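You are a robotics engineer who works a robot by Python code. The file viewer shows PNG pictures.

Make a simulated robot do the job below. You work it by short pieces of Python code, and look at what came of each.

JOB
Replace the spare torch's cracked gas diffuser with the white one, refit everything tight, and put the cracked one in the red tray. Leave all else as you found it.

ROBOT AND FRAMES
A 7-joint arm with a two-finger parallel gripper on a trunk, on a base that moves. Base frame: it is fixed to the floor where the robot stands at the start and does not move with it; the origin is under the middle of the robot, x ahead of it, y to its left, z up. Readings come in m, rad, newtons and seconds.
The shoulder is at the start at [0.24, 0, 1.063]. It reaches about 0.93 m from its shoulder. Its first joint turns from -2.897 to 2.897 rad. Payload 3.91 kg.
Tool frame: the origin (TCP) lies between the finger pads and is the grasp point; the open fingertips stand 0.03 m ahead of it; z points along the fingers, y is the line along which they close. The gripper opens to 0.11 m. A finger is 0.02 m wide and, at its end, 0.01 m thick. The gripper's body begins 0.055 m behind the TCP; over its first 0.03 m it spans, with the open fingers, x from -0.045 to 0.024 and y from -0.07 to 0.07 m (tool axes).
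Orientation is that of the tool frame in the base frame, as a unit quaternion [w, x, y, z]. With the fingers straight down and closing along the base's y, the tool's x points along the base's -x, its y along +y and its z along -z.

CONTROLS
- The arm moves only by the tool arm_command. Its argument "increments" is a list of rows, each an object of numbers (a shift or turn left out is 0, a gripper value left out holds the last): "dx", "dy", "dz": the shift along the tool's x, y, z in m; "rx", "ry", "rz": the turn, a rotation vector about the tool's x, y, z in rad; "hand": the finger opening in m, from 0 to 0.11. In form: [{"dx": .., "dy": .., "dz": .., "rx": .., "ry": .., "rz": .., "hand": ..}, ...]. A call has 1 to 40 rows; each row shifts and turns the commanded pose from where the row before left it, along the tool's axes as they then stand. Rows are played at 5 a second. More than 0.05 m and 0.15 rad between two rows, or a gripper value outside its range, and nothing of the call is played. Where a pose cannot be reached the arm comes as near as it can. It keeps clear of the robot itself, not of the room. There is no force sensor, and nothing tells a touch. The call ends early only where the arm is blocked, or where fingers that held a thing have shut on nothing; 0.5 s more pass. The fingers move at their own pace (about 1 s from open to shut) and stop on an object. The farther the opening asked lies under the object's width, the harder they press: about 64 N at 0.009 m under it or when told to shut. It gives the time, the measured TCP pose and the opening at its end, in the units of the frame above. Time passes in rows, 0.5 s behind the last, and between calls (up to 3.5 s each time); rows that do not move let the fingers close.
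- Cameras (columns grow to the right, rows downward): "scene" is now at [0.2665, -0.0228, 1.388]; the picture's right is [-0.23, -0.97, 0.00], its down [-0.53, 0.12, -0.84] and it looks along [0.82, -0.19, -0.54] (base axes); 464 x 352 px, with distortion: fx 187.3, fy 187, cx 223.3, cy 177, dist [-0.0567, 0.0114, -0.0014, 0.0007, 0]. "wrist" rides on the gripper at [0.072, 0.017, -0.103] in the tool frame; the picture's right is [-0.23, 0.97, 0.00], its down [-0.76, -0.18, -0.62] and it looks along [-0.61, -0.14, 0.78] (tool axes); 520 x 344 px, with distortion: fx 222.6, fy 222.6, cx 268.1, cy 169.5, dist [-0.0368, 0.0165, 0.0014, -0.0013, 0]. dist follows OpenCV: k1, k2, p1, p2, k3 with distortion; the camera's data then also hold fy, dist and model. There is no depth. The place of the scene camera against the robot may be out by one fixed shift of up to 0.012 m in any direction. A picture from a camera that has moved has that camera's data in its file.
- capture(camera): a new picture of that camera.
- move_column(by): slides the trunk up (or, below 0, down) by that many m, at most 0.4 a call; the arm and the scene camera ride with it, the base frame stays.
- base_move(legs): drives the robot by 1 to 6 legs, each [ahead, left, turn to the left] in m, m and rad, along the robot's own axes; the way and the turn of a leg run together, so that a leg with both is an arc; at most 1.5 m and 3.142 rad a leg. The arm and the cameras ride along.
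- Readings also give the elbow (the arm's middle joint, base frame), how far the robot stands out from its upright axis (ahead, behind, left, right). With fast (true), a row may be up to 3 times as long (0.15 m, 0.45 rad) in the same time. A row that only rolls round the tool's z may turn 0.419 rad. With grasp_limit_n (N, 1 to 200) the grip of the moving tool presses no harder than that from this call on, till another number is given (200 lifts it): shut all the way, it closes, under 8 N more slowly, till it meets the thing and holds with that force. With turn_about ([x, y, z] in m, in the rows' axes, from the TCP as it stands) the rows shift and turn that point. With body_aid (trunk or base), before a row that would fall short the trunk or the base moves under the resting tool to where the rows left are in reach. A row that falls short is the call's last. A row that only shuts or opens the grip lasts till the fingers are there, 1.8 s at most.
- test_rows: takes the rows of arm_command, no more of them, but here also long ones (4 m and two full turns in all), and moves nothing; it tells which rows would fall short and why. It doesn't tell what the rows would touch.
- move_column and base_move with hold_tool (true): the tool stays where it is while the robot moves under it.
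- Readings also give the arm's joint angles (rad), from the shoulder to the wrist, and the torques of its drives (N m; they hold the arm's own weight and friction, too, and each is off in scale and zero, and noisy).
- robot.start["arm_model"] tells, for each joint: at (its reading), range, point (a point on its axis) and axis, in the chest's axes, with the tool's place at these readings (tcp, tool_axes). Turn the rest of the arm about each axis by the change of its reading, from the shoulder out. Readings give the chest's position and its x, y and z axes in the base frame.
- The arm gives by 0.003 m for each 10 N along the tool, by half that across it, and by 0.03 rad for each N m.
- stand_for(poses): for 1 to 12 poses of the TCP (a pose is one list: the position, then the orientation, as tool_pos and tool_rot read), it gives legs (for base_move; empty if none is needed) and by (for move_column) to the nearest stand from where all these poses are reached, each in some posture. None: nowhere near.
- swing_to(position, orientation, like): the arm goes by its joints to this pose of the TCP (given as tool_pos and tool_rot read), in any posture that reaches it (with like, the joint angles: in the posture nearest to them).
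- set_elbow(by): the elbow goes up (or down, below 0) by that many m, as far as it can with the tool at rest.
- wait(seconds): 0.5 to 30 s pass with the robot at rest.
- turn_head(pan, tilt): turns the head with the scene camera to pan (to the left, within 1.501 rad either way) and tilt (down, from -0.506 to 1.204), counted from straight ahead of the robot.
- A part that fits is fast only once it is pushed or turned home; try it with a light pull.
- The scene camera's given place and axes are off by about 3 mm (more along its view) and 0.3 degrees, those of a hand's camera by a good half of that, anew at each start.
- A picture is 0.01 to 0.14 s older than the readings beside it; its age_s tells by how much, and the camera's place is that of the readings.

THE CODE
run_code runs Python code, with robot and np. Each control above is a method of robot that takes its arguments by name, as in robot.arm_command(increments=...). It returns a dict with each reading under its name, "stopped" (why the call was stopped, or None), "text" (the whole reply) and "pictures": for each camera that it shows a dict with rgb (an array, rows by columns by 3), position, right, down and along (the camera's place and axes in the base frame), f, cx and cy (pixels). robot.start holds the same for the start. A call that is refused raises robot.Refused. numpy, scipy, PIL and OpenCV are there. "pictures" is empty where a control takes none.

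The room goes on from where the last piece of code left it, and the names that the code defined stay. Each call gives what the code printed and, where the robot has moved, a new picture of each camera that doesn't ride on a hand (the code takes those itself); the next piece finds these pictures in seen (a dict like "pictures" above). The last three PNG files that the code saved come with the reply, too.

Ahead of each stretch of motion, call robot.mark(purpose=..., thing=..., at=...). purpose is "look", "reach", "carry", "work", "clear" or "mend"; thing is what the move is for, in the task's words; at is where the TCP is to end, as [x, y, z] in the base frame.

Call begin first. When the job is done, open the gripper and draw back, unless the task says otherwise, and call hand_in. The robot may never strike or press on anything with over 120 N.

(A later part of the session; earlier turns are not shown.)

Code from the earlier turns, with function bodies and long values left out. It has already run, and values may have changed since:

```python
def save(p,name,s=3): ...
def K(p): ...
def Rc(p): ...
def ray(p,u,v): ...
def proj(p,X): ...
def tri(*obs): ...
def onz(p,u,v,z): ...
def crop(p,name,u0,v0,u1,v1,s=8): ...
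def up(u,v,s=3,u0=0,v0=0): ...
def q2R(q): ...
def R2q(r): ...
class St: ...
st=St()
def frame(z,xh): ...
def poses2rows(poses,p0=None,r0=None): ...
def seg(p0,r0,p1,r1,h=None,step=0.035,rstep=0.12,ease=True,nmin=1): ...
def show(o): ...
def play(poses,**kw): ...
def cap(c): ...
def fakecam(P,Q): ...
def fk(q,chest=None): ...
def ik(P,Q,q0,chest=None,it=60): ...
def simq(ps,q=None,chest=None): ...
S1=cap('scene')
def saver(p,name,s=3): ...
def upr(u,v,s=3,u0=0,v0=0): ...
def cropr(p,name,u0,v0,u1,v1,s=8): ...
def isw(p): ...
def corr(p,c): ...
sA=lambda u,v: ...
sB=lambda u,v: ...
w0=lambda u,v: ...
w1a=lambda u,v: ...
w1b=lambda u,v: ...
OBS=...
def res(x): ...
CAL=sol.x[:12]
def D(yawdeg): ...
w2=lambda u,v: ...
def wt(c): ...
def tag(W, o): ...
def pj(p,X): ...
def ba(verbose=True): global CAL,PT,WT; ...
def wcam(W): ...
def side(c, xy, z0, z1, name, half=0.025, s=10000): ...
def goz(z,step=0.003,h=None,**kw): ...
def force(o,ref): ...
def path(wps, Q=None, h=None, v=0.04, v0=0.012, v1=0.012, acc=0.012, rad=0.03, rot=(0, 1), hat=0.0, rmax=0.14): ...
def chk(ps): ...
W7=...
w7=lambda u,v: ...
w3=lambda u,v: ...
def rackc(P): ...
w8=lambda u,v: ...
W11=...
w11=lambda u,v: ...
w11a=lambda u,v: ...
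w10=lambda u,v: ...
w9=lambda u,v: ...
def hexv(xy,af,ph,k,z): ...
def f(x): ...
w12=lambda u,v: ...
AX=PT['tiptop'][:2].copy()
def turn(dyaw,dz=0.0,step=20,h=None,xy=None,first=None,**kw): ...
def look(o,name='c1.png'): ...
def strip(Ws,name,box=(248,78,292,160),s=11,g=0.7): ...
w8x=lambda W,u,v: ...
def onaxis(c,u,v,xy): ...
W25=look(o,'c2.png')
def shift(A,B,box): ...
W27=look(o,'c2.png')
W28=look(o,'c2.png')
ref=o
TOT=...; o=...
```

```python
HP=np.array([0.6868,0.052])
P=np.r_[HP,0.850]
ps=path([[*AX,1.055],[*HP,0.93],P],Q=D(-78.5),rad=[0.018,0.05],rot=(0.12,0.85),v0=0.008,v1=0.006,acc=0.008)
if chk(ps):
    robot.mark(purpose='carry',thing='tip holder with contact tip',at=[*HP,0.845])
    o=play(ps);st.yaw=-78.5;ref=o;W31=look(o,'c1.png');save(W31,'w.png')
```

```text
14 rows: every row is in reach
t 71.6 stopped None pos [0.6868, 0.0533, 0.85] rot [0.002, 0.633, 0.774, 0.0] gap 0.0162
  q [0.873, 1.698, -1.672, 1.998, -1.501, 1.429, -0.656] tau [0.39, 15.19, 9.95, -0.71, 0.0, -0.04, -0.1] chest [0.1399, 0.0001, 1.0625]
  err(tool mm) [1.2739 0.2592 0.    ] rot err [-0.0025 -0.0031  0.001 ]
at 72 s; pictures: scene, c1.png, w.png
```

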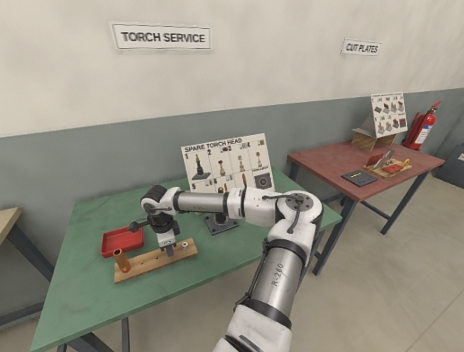

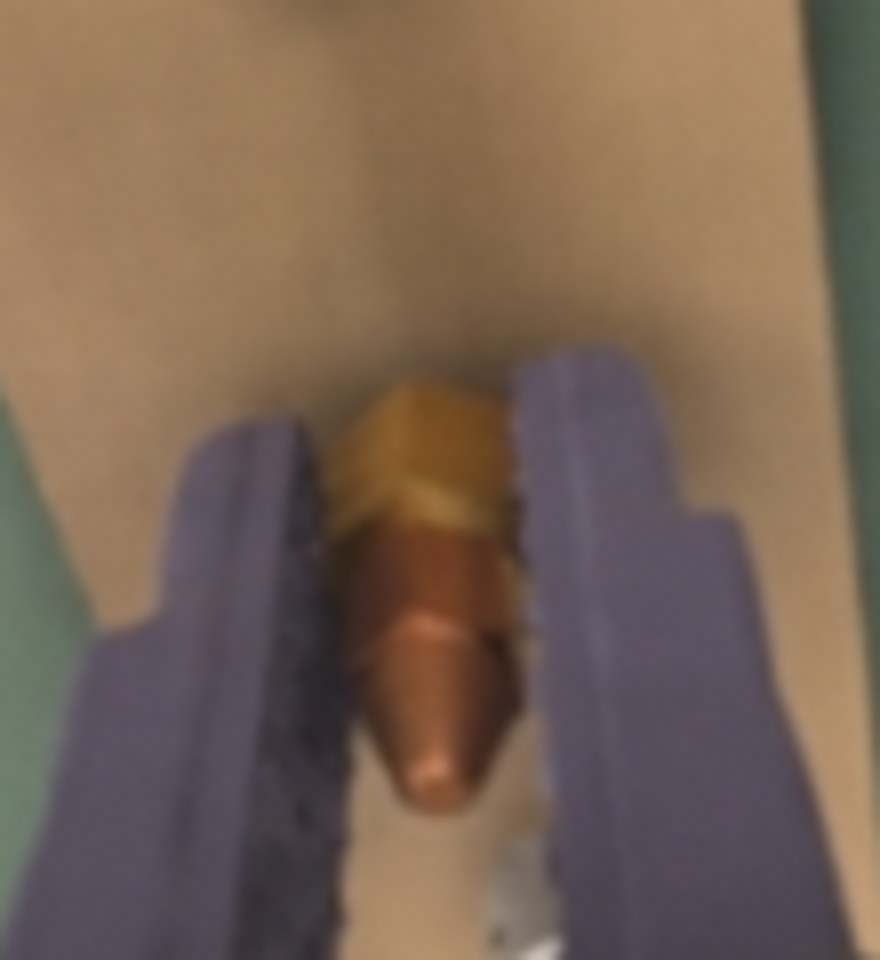

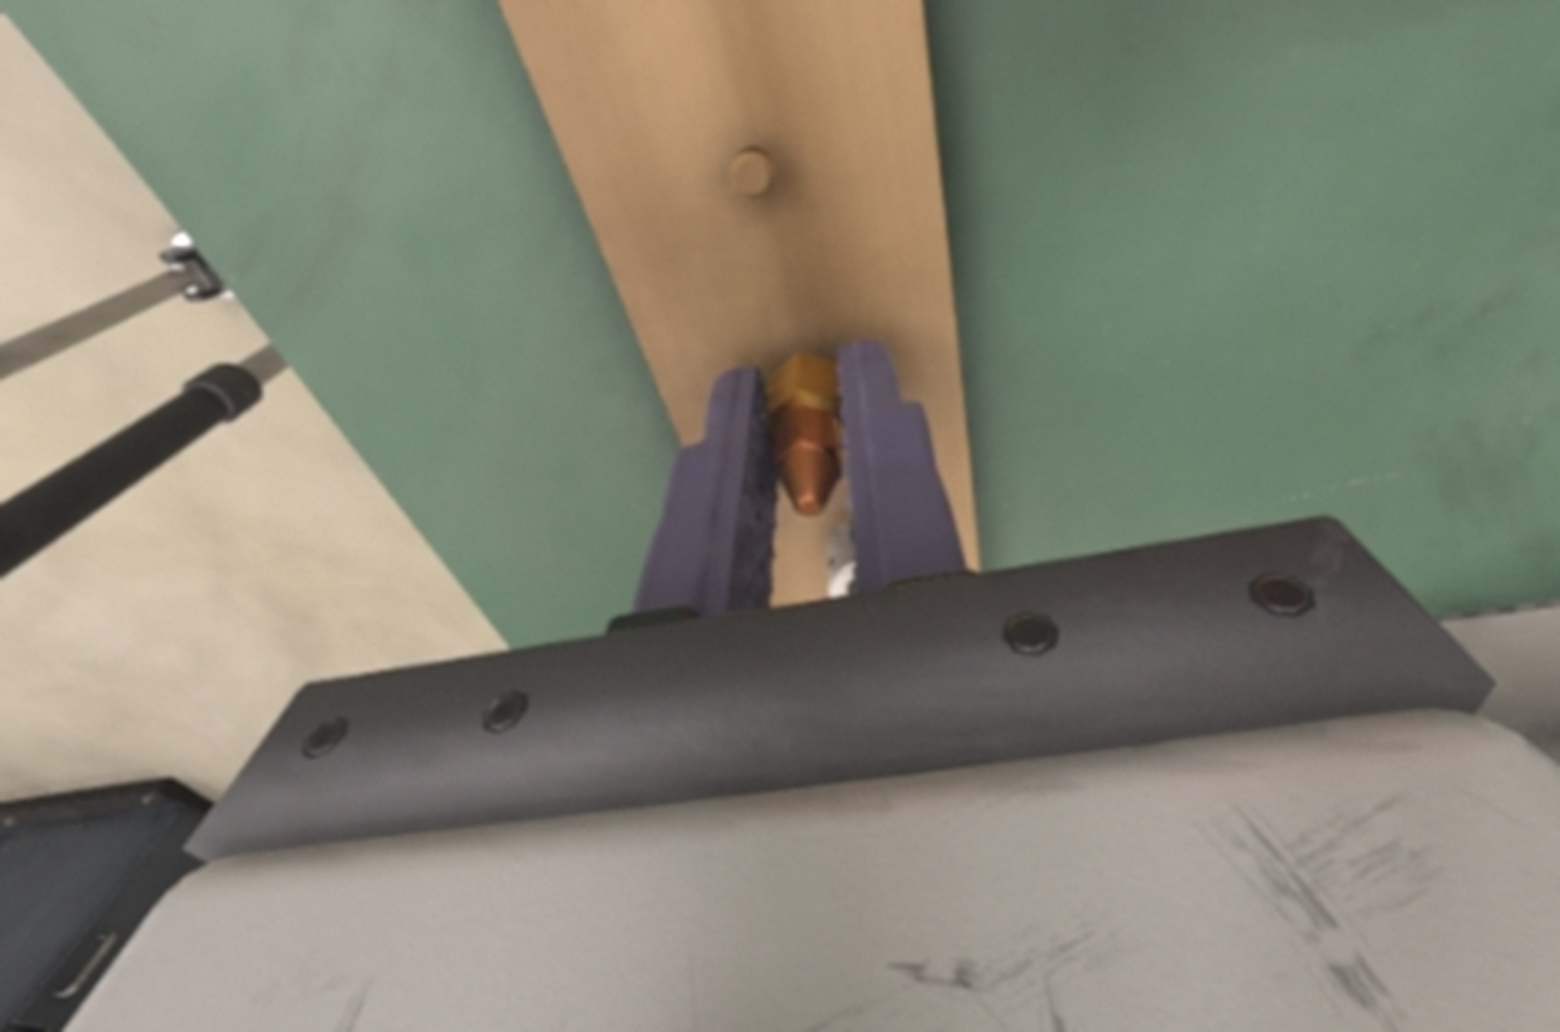

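```python
o=goz(0.8435,step=0.0033);print(force(o,ref));W32=look(o)
```

```text
t 72.4 stopped None pos [0.6871, 0.0522, 0.8461] rot [0.003, 0.633, 0.774, 0.001] gap 0.0162
  q [0.869, 1.693, -1.681, 1.995, -1.51, 1.424, -0.658] tau [-0.15, 12.97, 7.76, -0.62, -0.15, -0.21, -0.11] chest [0.1395, 0.0, 1.0627]
  err(tool mm) [ 0.1362  0.3339 -2.6   ] rot err [-0.0053 -0.0034  0.001 ]
[ 1.11  1.32 -7.21 -0.15  0.01  0.01]
at 72 s; pictures: scene, c1.png
```

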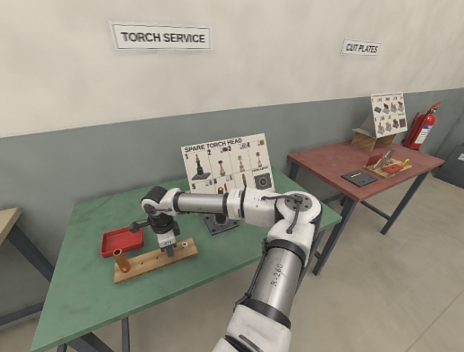

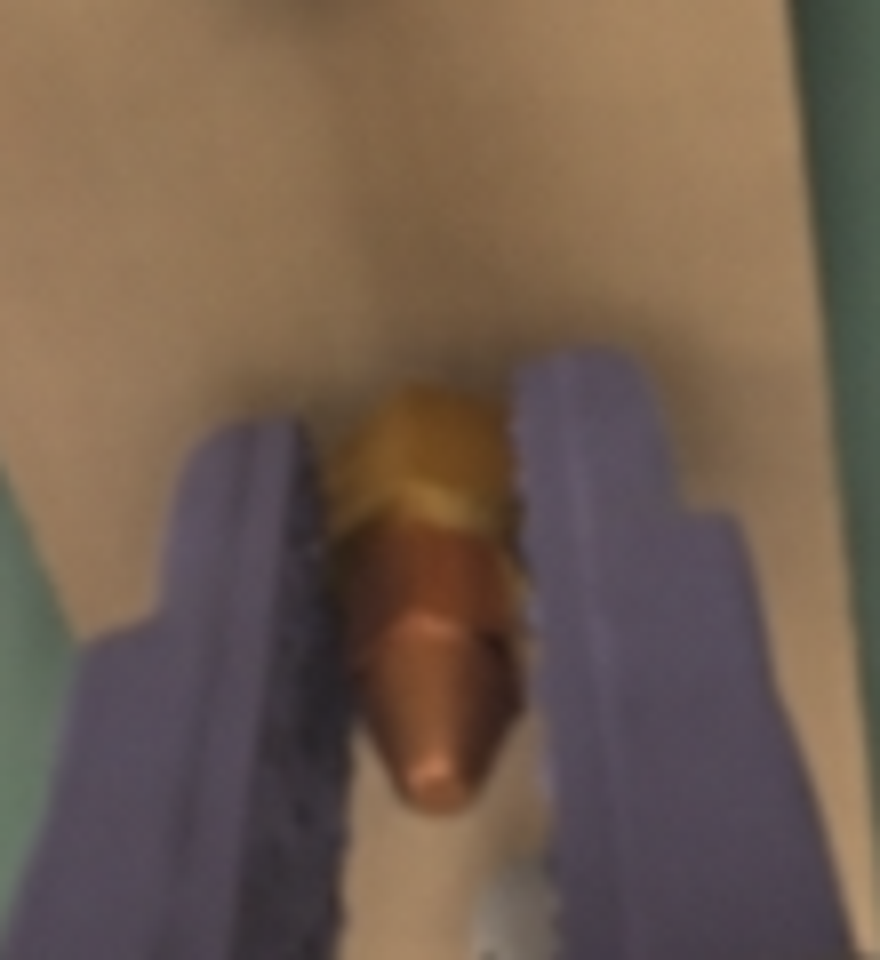

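```python
robot.mark(purpose='clear',thing='tip holder with contact tip',at=[*HP,0.90])
o=play([(np.r_[HP,0.8448],st.r,None),(np.r_[HP,0.8448],st.r,0.036)]);W33=look(o,'c1.png')
print('holder',shift(W32,W33,(263,150,277,174)))
P=np.r_[AX,1.03]
ps=path([[*HP,0.93],[0.78,-0.12,1.045],P],Q=D(-110),rad=[0.04,0.03],rot=(0.25,0.9),v1=0.01)
if chk(ps):
    robot.mark(purpose='reach',thing='cracked gas diffuser',at=[*AX,0.993])
    o=play(ps);st.yaw=-110;ref=o;W34=look(o,'c2.png');_=side(wcam(W34),AX,0.90,1.035,'c3.png',s=8000,half=0.03)
```

```text
t 73.3 stopped None pos [0.6863, 0.0531, 0.8452] rot [0.002, 0.633, 0.774, 0.0] gap 0.0362
  q [0.869, 1.691, -1.682, 1.993, -1.51, 1.422, -0.658] tau [-0.07, 14.51, 9.44, -0.05, -0.12, -0.14, -0.02] chest [0.1398, 0.0001, 1.0625]
  err(tool mm) [ 1.1776 -0.2707 -0.4   ] rot err [-0.0025 -0.0031  0.001 ]
holder [0.0963 2.0804]
12 rows: every row is in reach
t 76.1 stopped None pos [0.7993, -0.1553, 1.0311] rot [-0.001, 0.819, 0.573, 0.002] gap 0.0362
  q [0.983, 1.888, -1.494, 1.354, -1.274, 1.707, -0.817] tau [-0.2, 18.04, 8.82, -1.59, -0.18, -0.2, -0.05] chest [0.1398, 0.0, 1.0625]
  err(tool mm) [-1.6633  1.0318 -1.1   ] rot err [-0.0007  0.0044  0.0008]
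at 76 s; pictures: scene, c1.png, c2.png, c3.png
```

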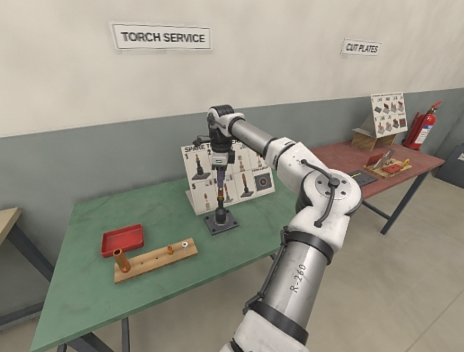

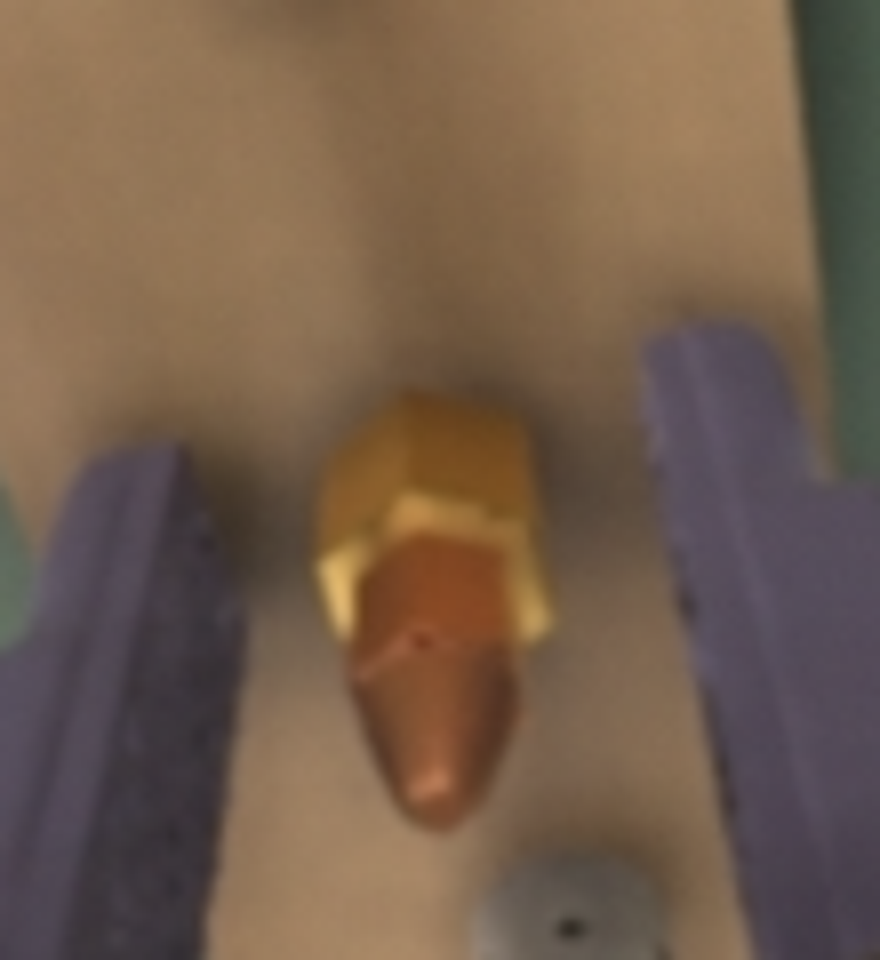

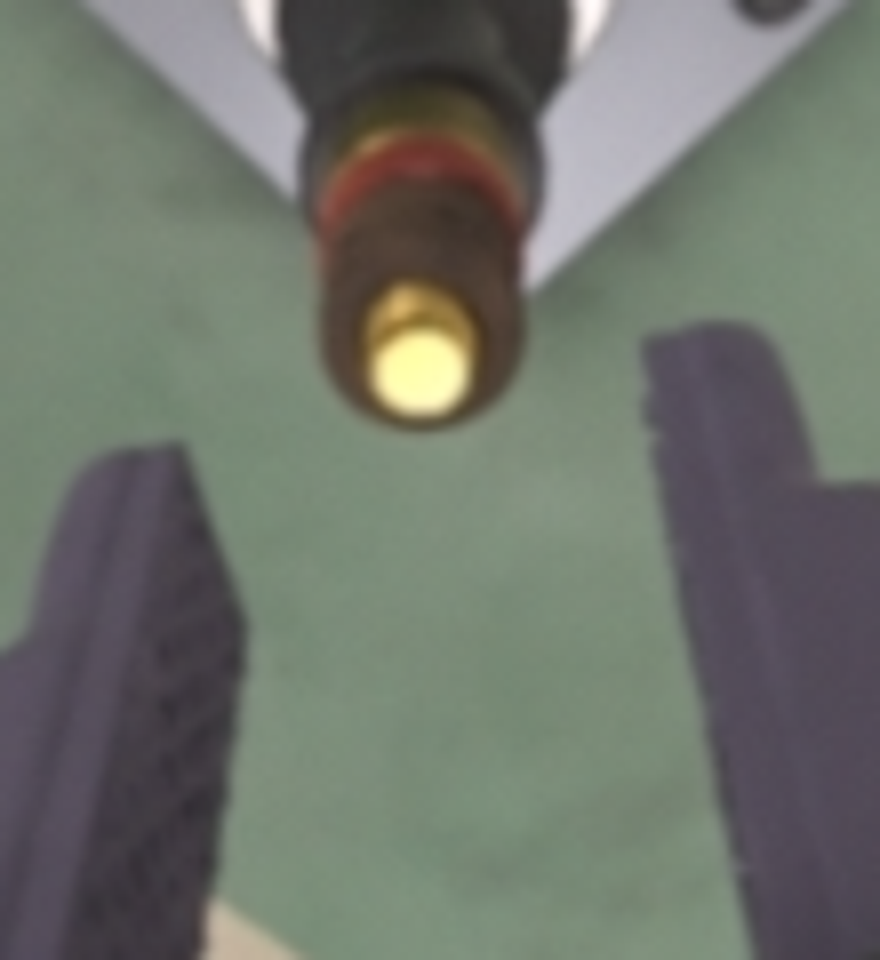

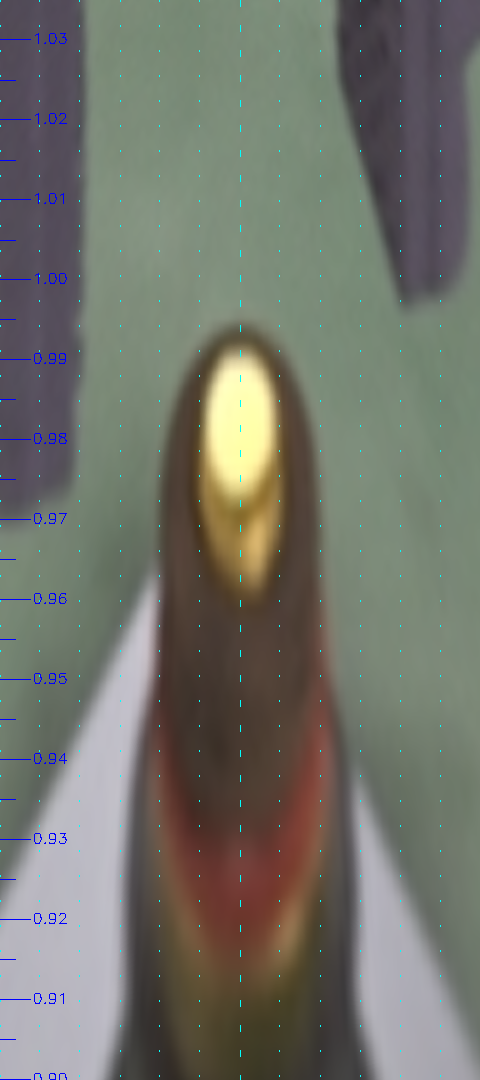

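```python
o=play(path([[*AX,0.9915]],v=0.02,v1=0.005,acc=0.006));ref=o;W35=look(o,'c1.png')
o=play([(st.p,st.r,0.0)],grasp_limit_n=20);W36=look(o,'c2.png');print(force(o,ref))
```

```text
t 77.4 stopped None pos [0.7989, -0.1538, 0.9915] rot [0.0, 0.819, 0.573, 0.002] gap 0.0362
  q [0.998, 1.838, -1.531, 1.41, -1.312, 1.648, -0.792] tau [0.55, 17.43, 9.0, -1.43, -0.19, -0.21, -0.07] chest [0.1398, 0.0001, 1.0625]
  err(tool mm) [-0.3906  0.1429  0.    ] rot err [-0.0023  0.0033  0.0008]
t 79.2 stopped None pos [0.7989, -0.154, 0.9911] rot [0.0, 0.819, 0.573, 0.002] gap 0.0186
  q [0.998, 1.838, -1.531, 1.412, -1.314, 1.648, -0.792] tau [-0.16, 18.25, 9.33, -1.64, -0.11, -0.15, -0.07] chest [0.1398, 0.0001, 1.0625]
  err(tool mm) [-0.5785  0.2113  0.4   ] rot err [-0.0023  0.0033  0.0008]
[ 1.7   0.52  1.69 -0.07  0.43 -0.  ]
at 79 s; pictures: scene, c1.png, c2.png
```

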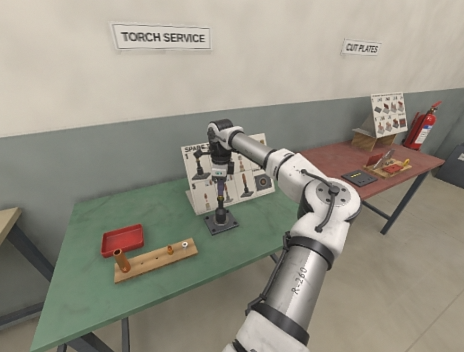

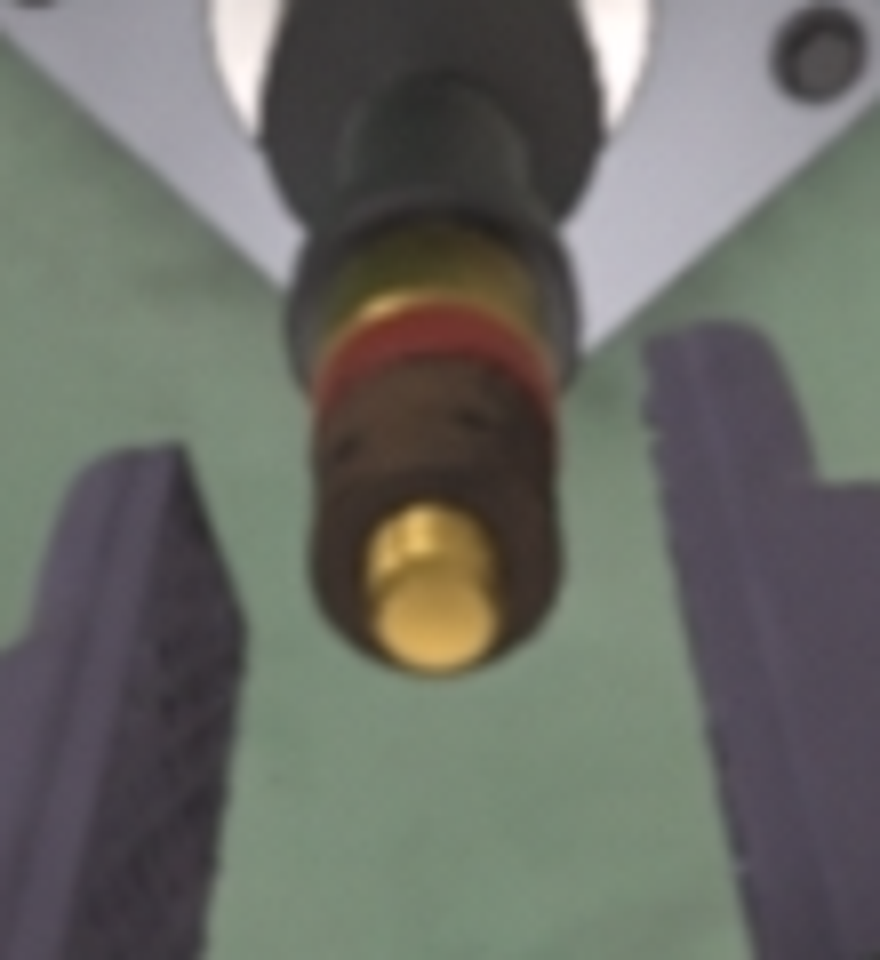

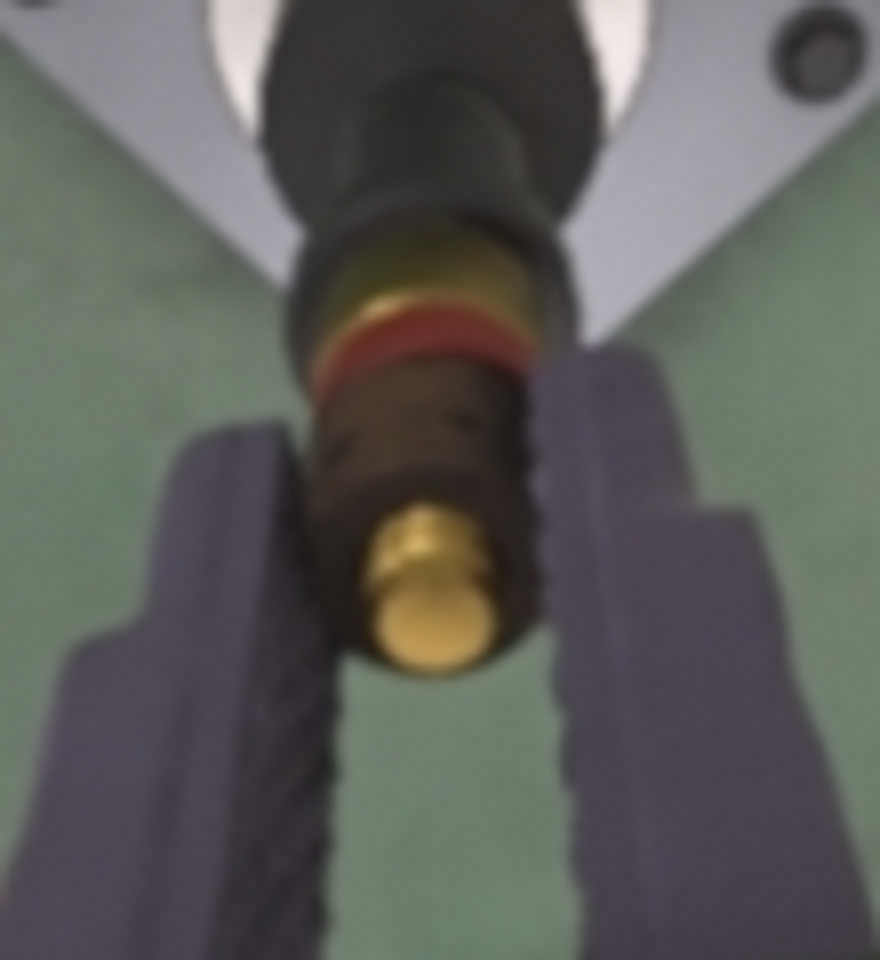

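```python
robot.mark(purpose='carry',thing='cracked gas diffuser',at=[*AX,1.025])
o=play(path([[*AX,1.025]],v=0.01,v0=0.003,v1=0.008,acc=0.003));print(force(o,ref));W37=look(o,'c1.png')
Sc=corr(S1,CAL)
for k in [(88,335),(455,235),(482,415),(66,538)]:print(onz(Sc,*sA(*k)[1:],0.825))
print(tri((Sc,*sA(478,415)[1:]),(wcam(W7),*up(1085,295)),(wcam(W11),*up(377,350))))
print(tri((Sc,*sA(455,238)[1:]),(wcam(W7),*up(1432,105)),(wcam(W11),*up(205,137))))
```

```text
t 80.7 stopped None pos [0.797, -0.1538, 1.0256] rot [0.0, 0.819, 0.573, 0.002] gap 0.0184
  q [0.99, 1.88, -1.497, 1.374, -1.279, 1.695, -0.806] tau [0.3, 17.85, 9.28, -1.59, -0.05, -0.21, -0.04] chest [0.1398, 0.0001, 1.0625]
  err(tool mm) [-1.0404 -1.6425 -0.6   ] rot err [-0.0023  0.0033  0.0008]
[ 0.62  0.24  1.08  0.07  0.18 -0.03]
[0.8152 0.2998 0.825 ]
[0.8396 0.1674 0.825 ]
[0.7454 0.1468 0.825 ]
[0.721  0.2822 0.825 ]
(array([0.7441, 0.1493, 0.8289]), [0.0024, 0.0023, 0.0021])
(array([0.8361, 0.167 , 0.8295]), [0.0022, 0.0008, 0.0019])
at 81 s; pictures: scene, c1.png
```

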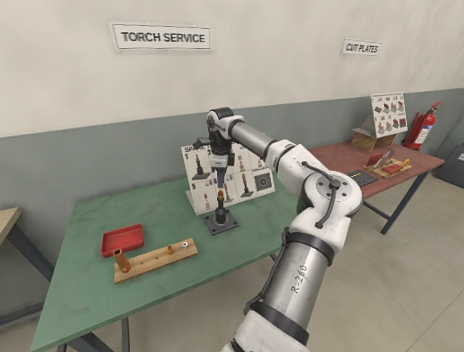

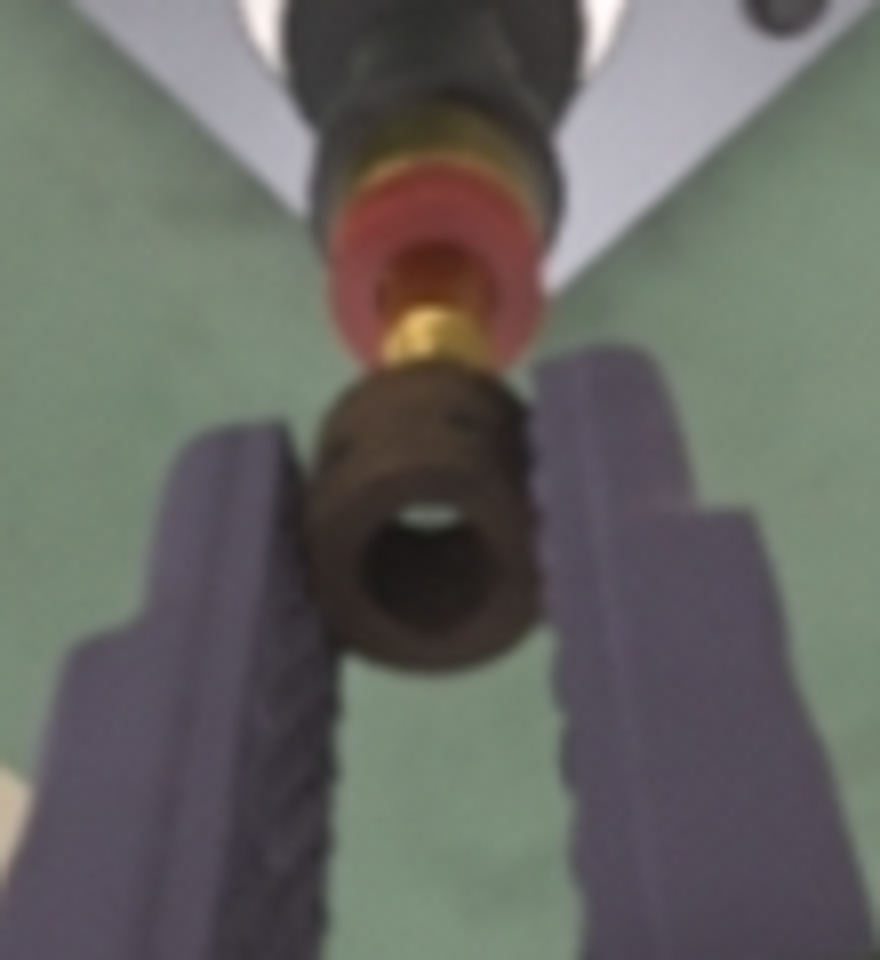

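```python
TP=np.array([0.785,0.22]);P=np.r_[TP,0.843]
ps=path([[AX[0],AX[1]+0.02,1.045],[*TP,0.93],P],Q=D(-115),rad=[0.02,0.06],rot=(0.12,0.85),v0=0.012,v1=0.006,acc=0.008)
if chk(ps):
    robot.mark(purpose='carry',thing='cracked gas diffuser',at=[*TP,0.837])
    o=play(ps);st.yaw=-115;ref=o;W38=tag(cap('wrist'),o);save(W38,'w.png')
    o=goz(0.8362,step=0.0035);print(force(o,ref));W39=look(o)
```

```text
17 rows: every row is in reach
t 84.5 stopped None pos [0.7856, 0.2182, 0.8419] rot [-0.002, 0.845, 0.536, 0.001] gap 0.0184
  q [0.326, 1.698, -1.752, 1.44, -1.417, 1.407, -0.04] tau [-0.25, 18.45, 9.14, -0.81, -0.17, -0.21, -0.02] chest [0.1399, 0.0001, 1.0625]
  err(tool mm) [-1.3778  1.3045  1.1   ] rot err [0.0023 0.0038 0.0039]
t 85.3 stopped None pos [0.7851, 0.2206, 0.8369] rot [-0.002, 0.845, 0.536, 0.0] gap 0.0184
  q [0.321, 1.688, -1.759, 1.436, -1.424, 1.398, -0.038] tau [-0.36, 18.66, 9.38, -1.31, -0.17, -0.17, -0.05] chest [0.1399, 0.0001, 1.0625]
  err(tool mm) [ 0.586  -0.1629 -0.7   ] rot err [0.0034 0.0021 0.0039]
[ 1.84  0.67  0.56 -0.16  0.38  0.03]
at 85 s; pictures: scene, w.png, c1.png
```

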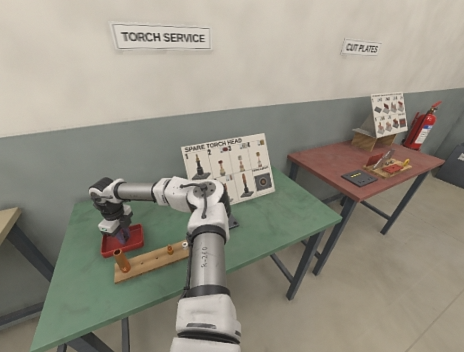

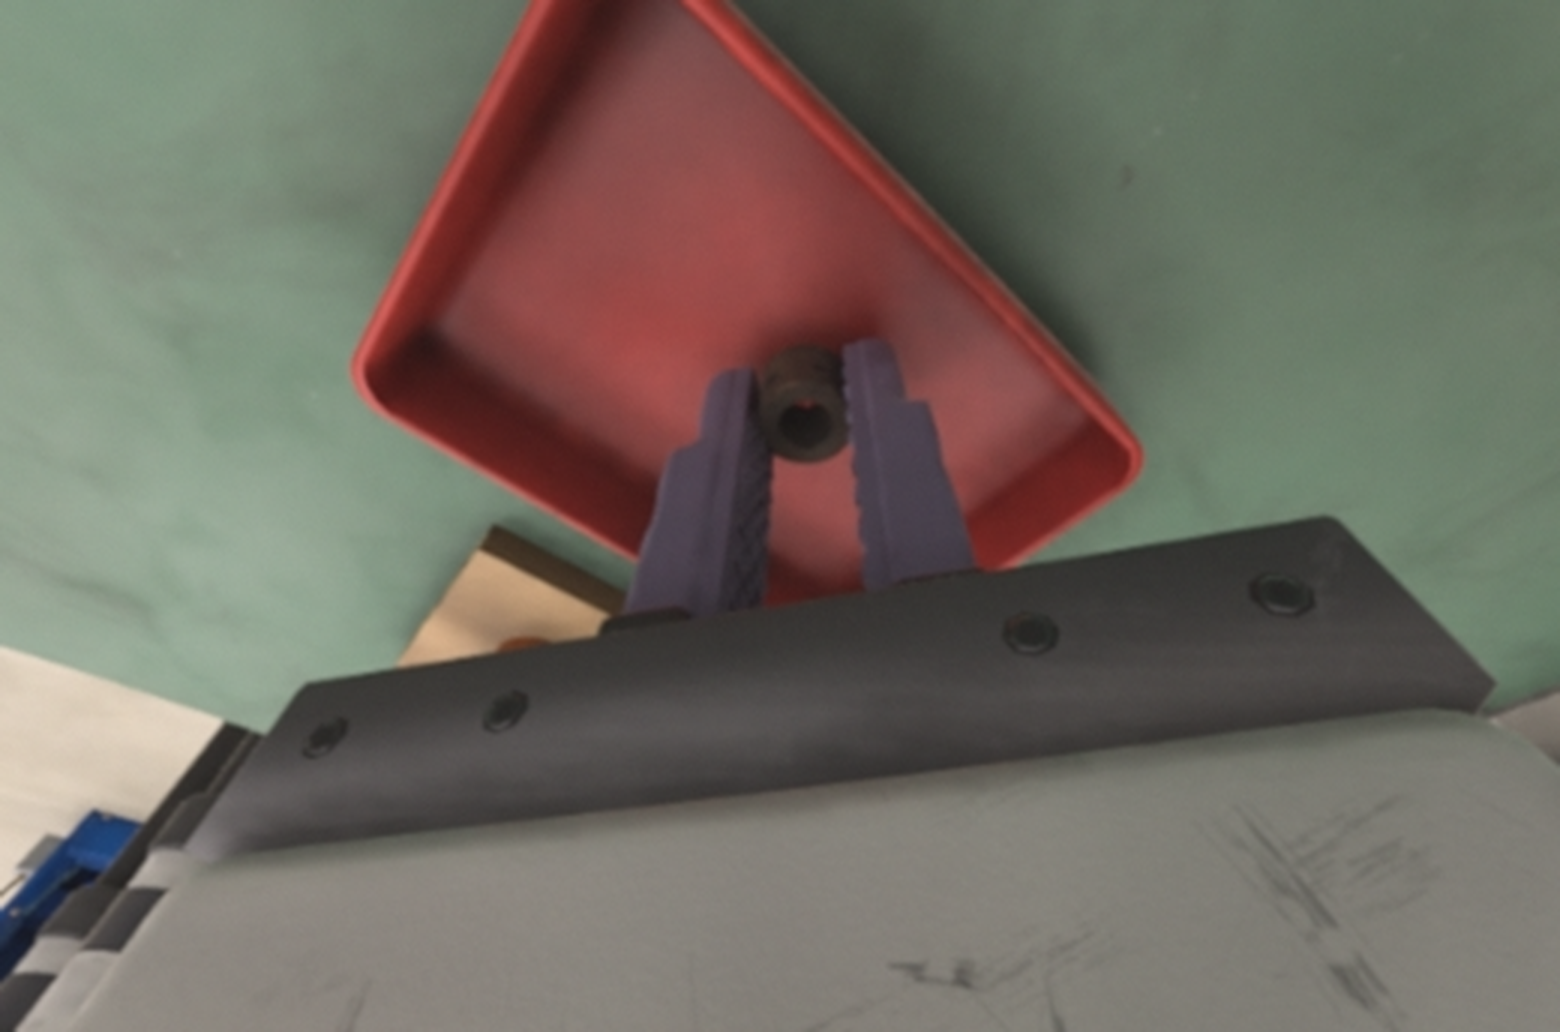

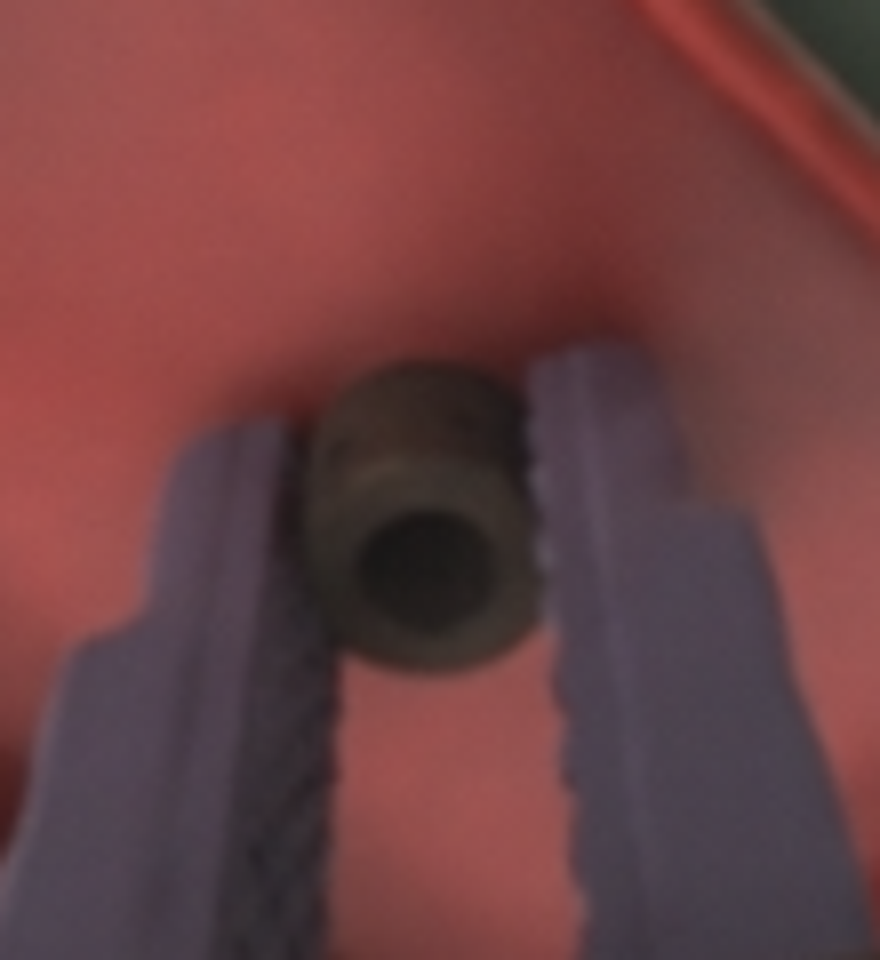

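```python
ref=o
o=goz(0.8338,step=0.0035);F=force(o,ref);print(F)
if F[2]>-2.5:
    o=goz(0.8318,step=0.0035);F=force(o,ref);print(F)
robot.mark(purpose='clear',thing='cracked gas diffuser',at=[*TP,0.90])
o=play([(st.p+[0,0,0.001],st.r,0.036)]);W40=look(o,'c1.png')
WP=PT['white'][:2].copy();P=np.r_[WP,0.875]
ps=path([[*TP,0.925],[WP[0]+0.012,WP[1]+0.005,0.925],P],Q=D(-110),rad=[0.04,0.025],rot=(0.25,0.8),v1=0.01)
if chk(ps):
    robot.mark(purpose='reach',thing='white gas diffuser',at=[*WP,0.845])
    o=play(ps);st.yaw=-110;ref=o;W41=look(o,'c2.png');save(W41,'w.png')
```

```text
t 85.9 stopped None pos [0.7848, 0.2198, 0.8364] rot [-0.002, 0.845, 0.536, 0.001] gap 0.0184
  q [0.319, 1.686, -1.761, 1.436, -1.426, 1.396, -0.038] tau [-0.3, 16.96, 7.78, -0.71, -0.14, -0.21, -0.02] chest [0.1395, 0.0, 1.0627]
  err(tool mm) [-0.2658 -0.0967 -2.6   ] rot err [0.0023 0.0038 0.0039]
[-1.47 -0.51 -4.02  0.14 -0.29 -0.03]
t 86.9 stopped None pos [0.7858, 0.2213, 0.8343] rot [-0.002, 0.845, 0.536, 0.001] gap 0.0355
  q [0.323, 1.686, -1.763, 1.436, -1.428, 1.395, -0.04] tau [0.06, 18.73, 9.36, -1.03, -0.12, -0.16, -0.08] chest [0.1398, 0.0001, 1.0625]
  err(tool mm) [1.5163 0.1756 0.5   ] rot err [0.0023 0.0038 0.0039]
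12 rows: every row is in reach
t 89.7 stopped None pos [0.7004, -0.0032, 0.8766] rot [0.001, 0.819, 0.574, 0.001] gap 0.0355
  q [0.983, 1.778, -1.66, 1.96, -1.414, 1.41, -0.267] tau [-0.47, 14.94, 9.23, -1.5, -0.04, -0.07, -0.1] chest [0.1399, 0.0001, 1.0625]
  err(tool mm) [-2.1146  1.3753 -1.6   ] rot err [-0.0028  0.0005 -0.0009]
at 90 s; pictures: scene, c1.png, c2.png, w.png
```

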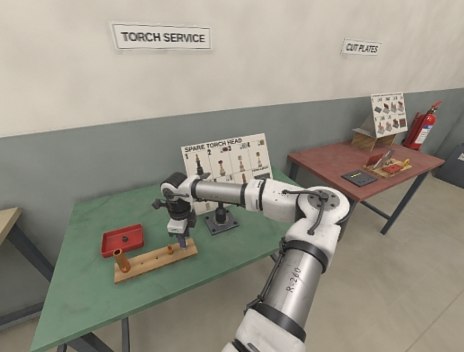

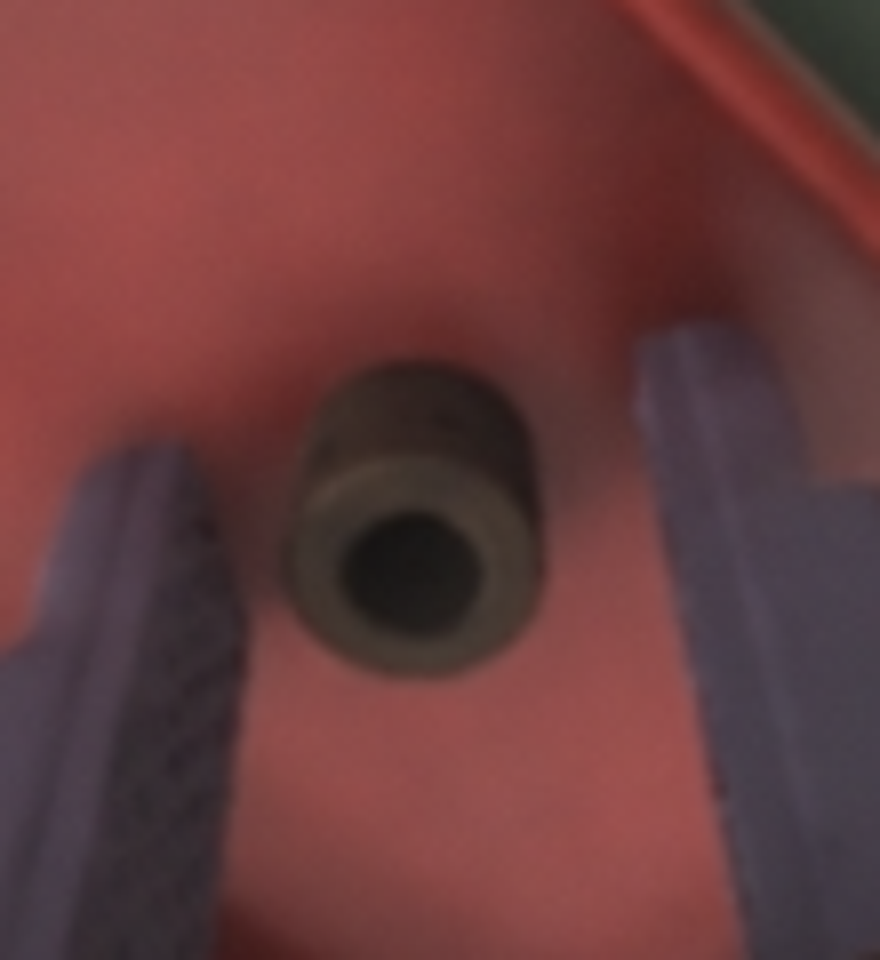

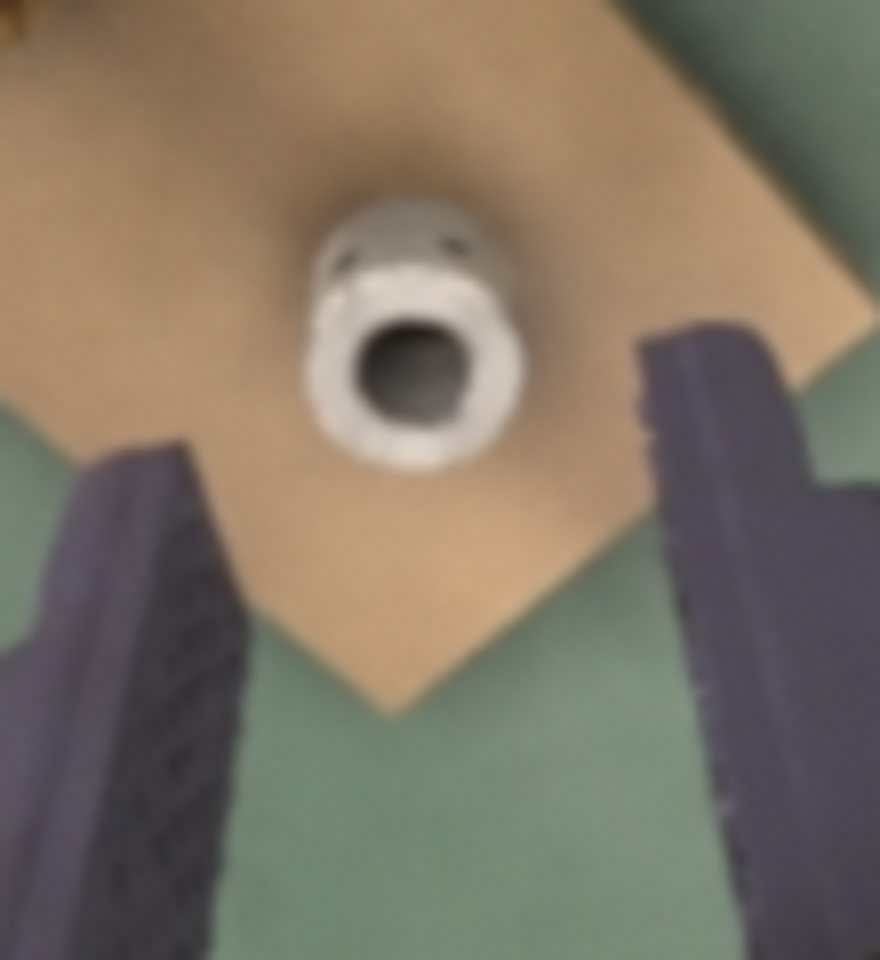

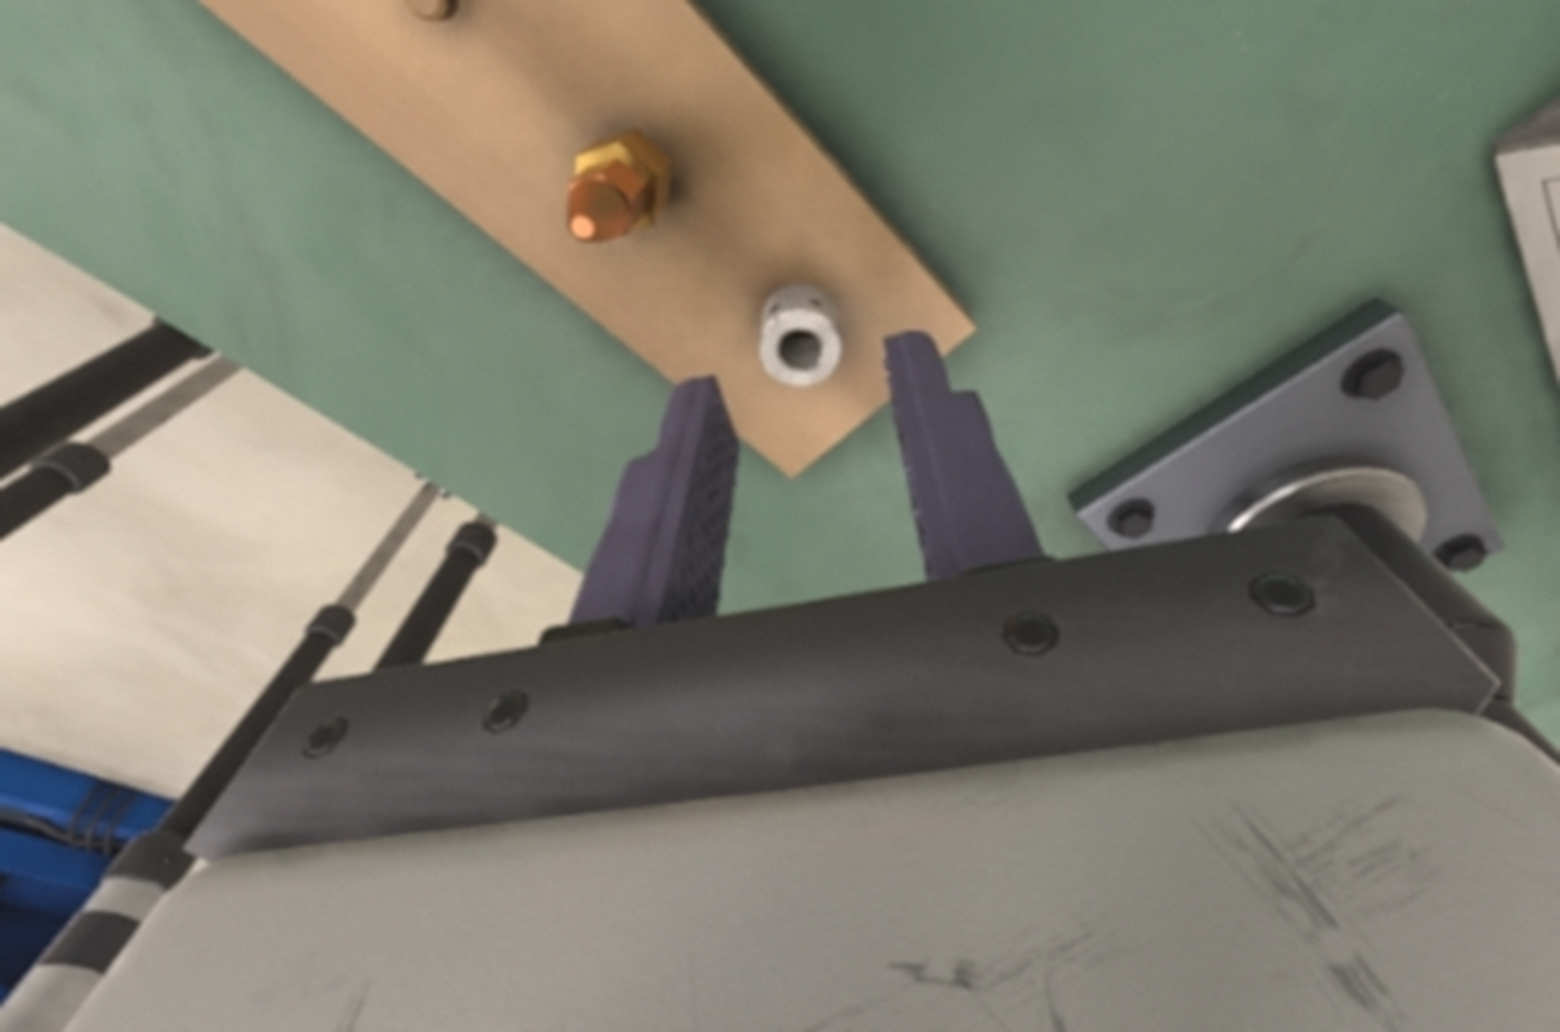

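```python
L=lambda W,u,v:(W,*up(u,v,8,215,70))
OBS['white'].append(L(W41,414,370));OBS['rNR'].append(L(W41,393,724));OBS['rFR'].append(L(W41,883,319))
OBS['bNL'].append((W41,*up(1132,518)));OBS['bFL'].append((W41,*up(1372,374)));OBS['bFR'].append((W41,*up(1460,553)))
ba(False);print(PT['white'],PT['rNR'],PT['tiptop'],W41['Pf']);print('in tool',W41['Qf'].inv().apply(PT['white']-W41['Pf']))
print('tip on rack',onz(wcam(W41),*up(582,226),0.8545))
WP=PT['white'][:2].copy()
o=play(path([[*WP,0.8448]],v=0.02,v1=0.004,acc=0.005));ref=o;W42=look(o,'c1.png')
```

```text
[ 0.0144  0.0064 -0.0007 -0.0005  0.0025 -0.002  -0.0016  0.0002  0.0008
  0.0016  0.0002  0.0027 -0.0004  0.0006] chi2 55.339920164756286 dof 129
[ 0.7001 -0.0008  0.8274] [ 0.6692 -0.0425  0.8107] [ 0.7989 -0.1534  1.0203] [ 0.7005 -0.0037  0.8763]
in tool [ 0.0025 -0.0014  0.0489]
tip on rack [0.688  0.0506 0.8545]
t 91.0 stopped None pos [0.7005, -0.0, 0.8456] rot [0.001, 0.819, 0.574, 0.001] gap 0.0355
  q [0.963, 1.74, -1.717, 1.958, -1.468, 1.372, -0.251] tau [-0.81, 14.53, 9.35, -0.79, -0.11, -0.17, -0.04] chest [0.1398, 0.0, 1.0625]
  err(tool mm) [ 0.8956  0.1024 -0.8   ] rot err [-0.0028  0.0005 -0.0009]
at 91 s; pictures: scene, c1.png
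```

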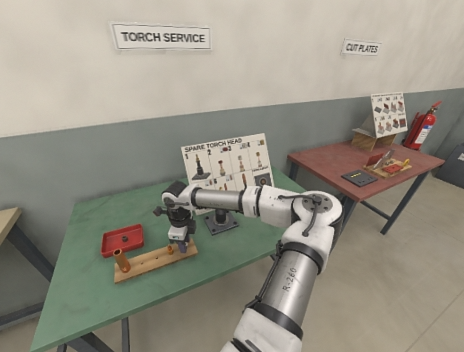

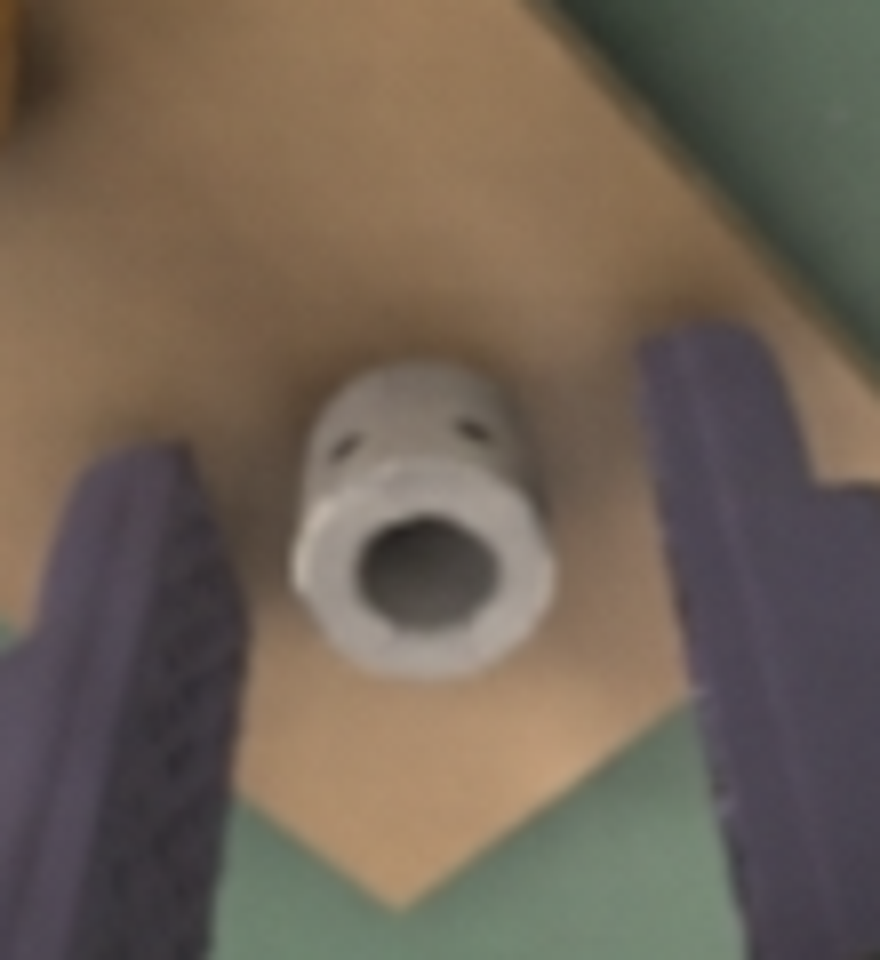

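```python
o=play([(st.p,st.r,0.0)],grasp_limit_n=22);W43=look(o,'c1.png')
if 0.016<o['finger_gap']<0.021:
    P=np.r_[AX,1.022]
    ps=path([[*WP,0.93],[AX[0]-0.025,AX[1]+0.04,1.065],[*AX,1.055],P],rad=[0.04,0.03,0.015],v0=0.005,v1=0.004,acc=0.007)
    if chk(ps):
        robot.mark(purpose='carry',thing='white gas diffuser',at=[*AX,0.992])
        o=play(ps);ref=o;W44=look(o,'c2.png');strip([W36,W37,W44],'c3.png',box=(248,75,292,160),s=11,g=0.9)
```

```text
t 93.0 stopped None pos [0.7, -0.0, 0.8471] rot [0.001, 0.819, 0.574, 0.001] gap 0.0189
  q [0.963, 1.74, -1.717, 1.958, -1.468, 1.372, -0.25] tau [-0.06, 14.63, 9.45, -0.81, -0.09, -0.11, -0.08] chest [0.1398, 0.0001, 1.0625]
  err(tool mm) [ 0.7246 -0.3675 -2.3   ] rot err [-0.0028  0.0005 -0.0009]
15 rows: every row is in reach
t 96.5 stopped None pos [0.7992, -0.1541, 1.0216] rot [0.001, 0.819, 0.574, 0.001] gap 0.0189
  q [0.983, 1.881, -1.513, 1.367, -1.278, 1.686, -0.813] tau [0.19, 17.8, 8.99, -2.05, -0.13, -0.16, -0.12] chest [0.1398, 0.0001, 1.0625]
  err(tool mm) [-0.5699  0.5274  0.4   ] rot err [-0.0028  0.0005 -0.0009]
at 97 s; pictures: scene, c1.png, c2.png, c3.png
```

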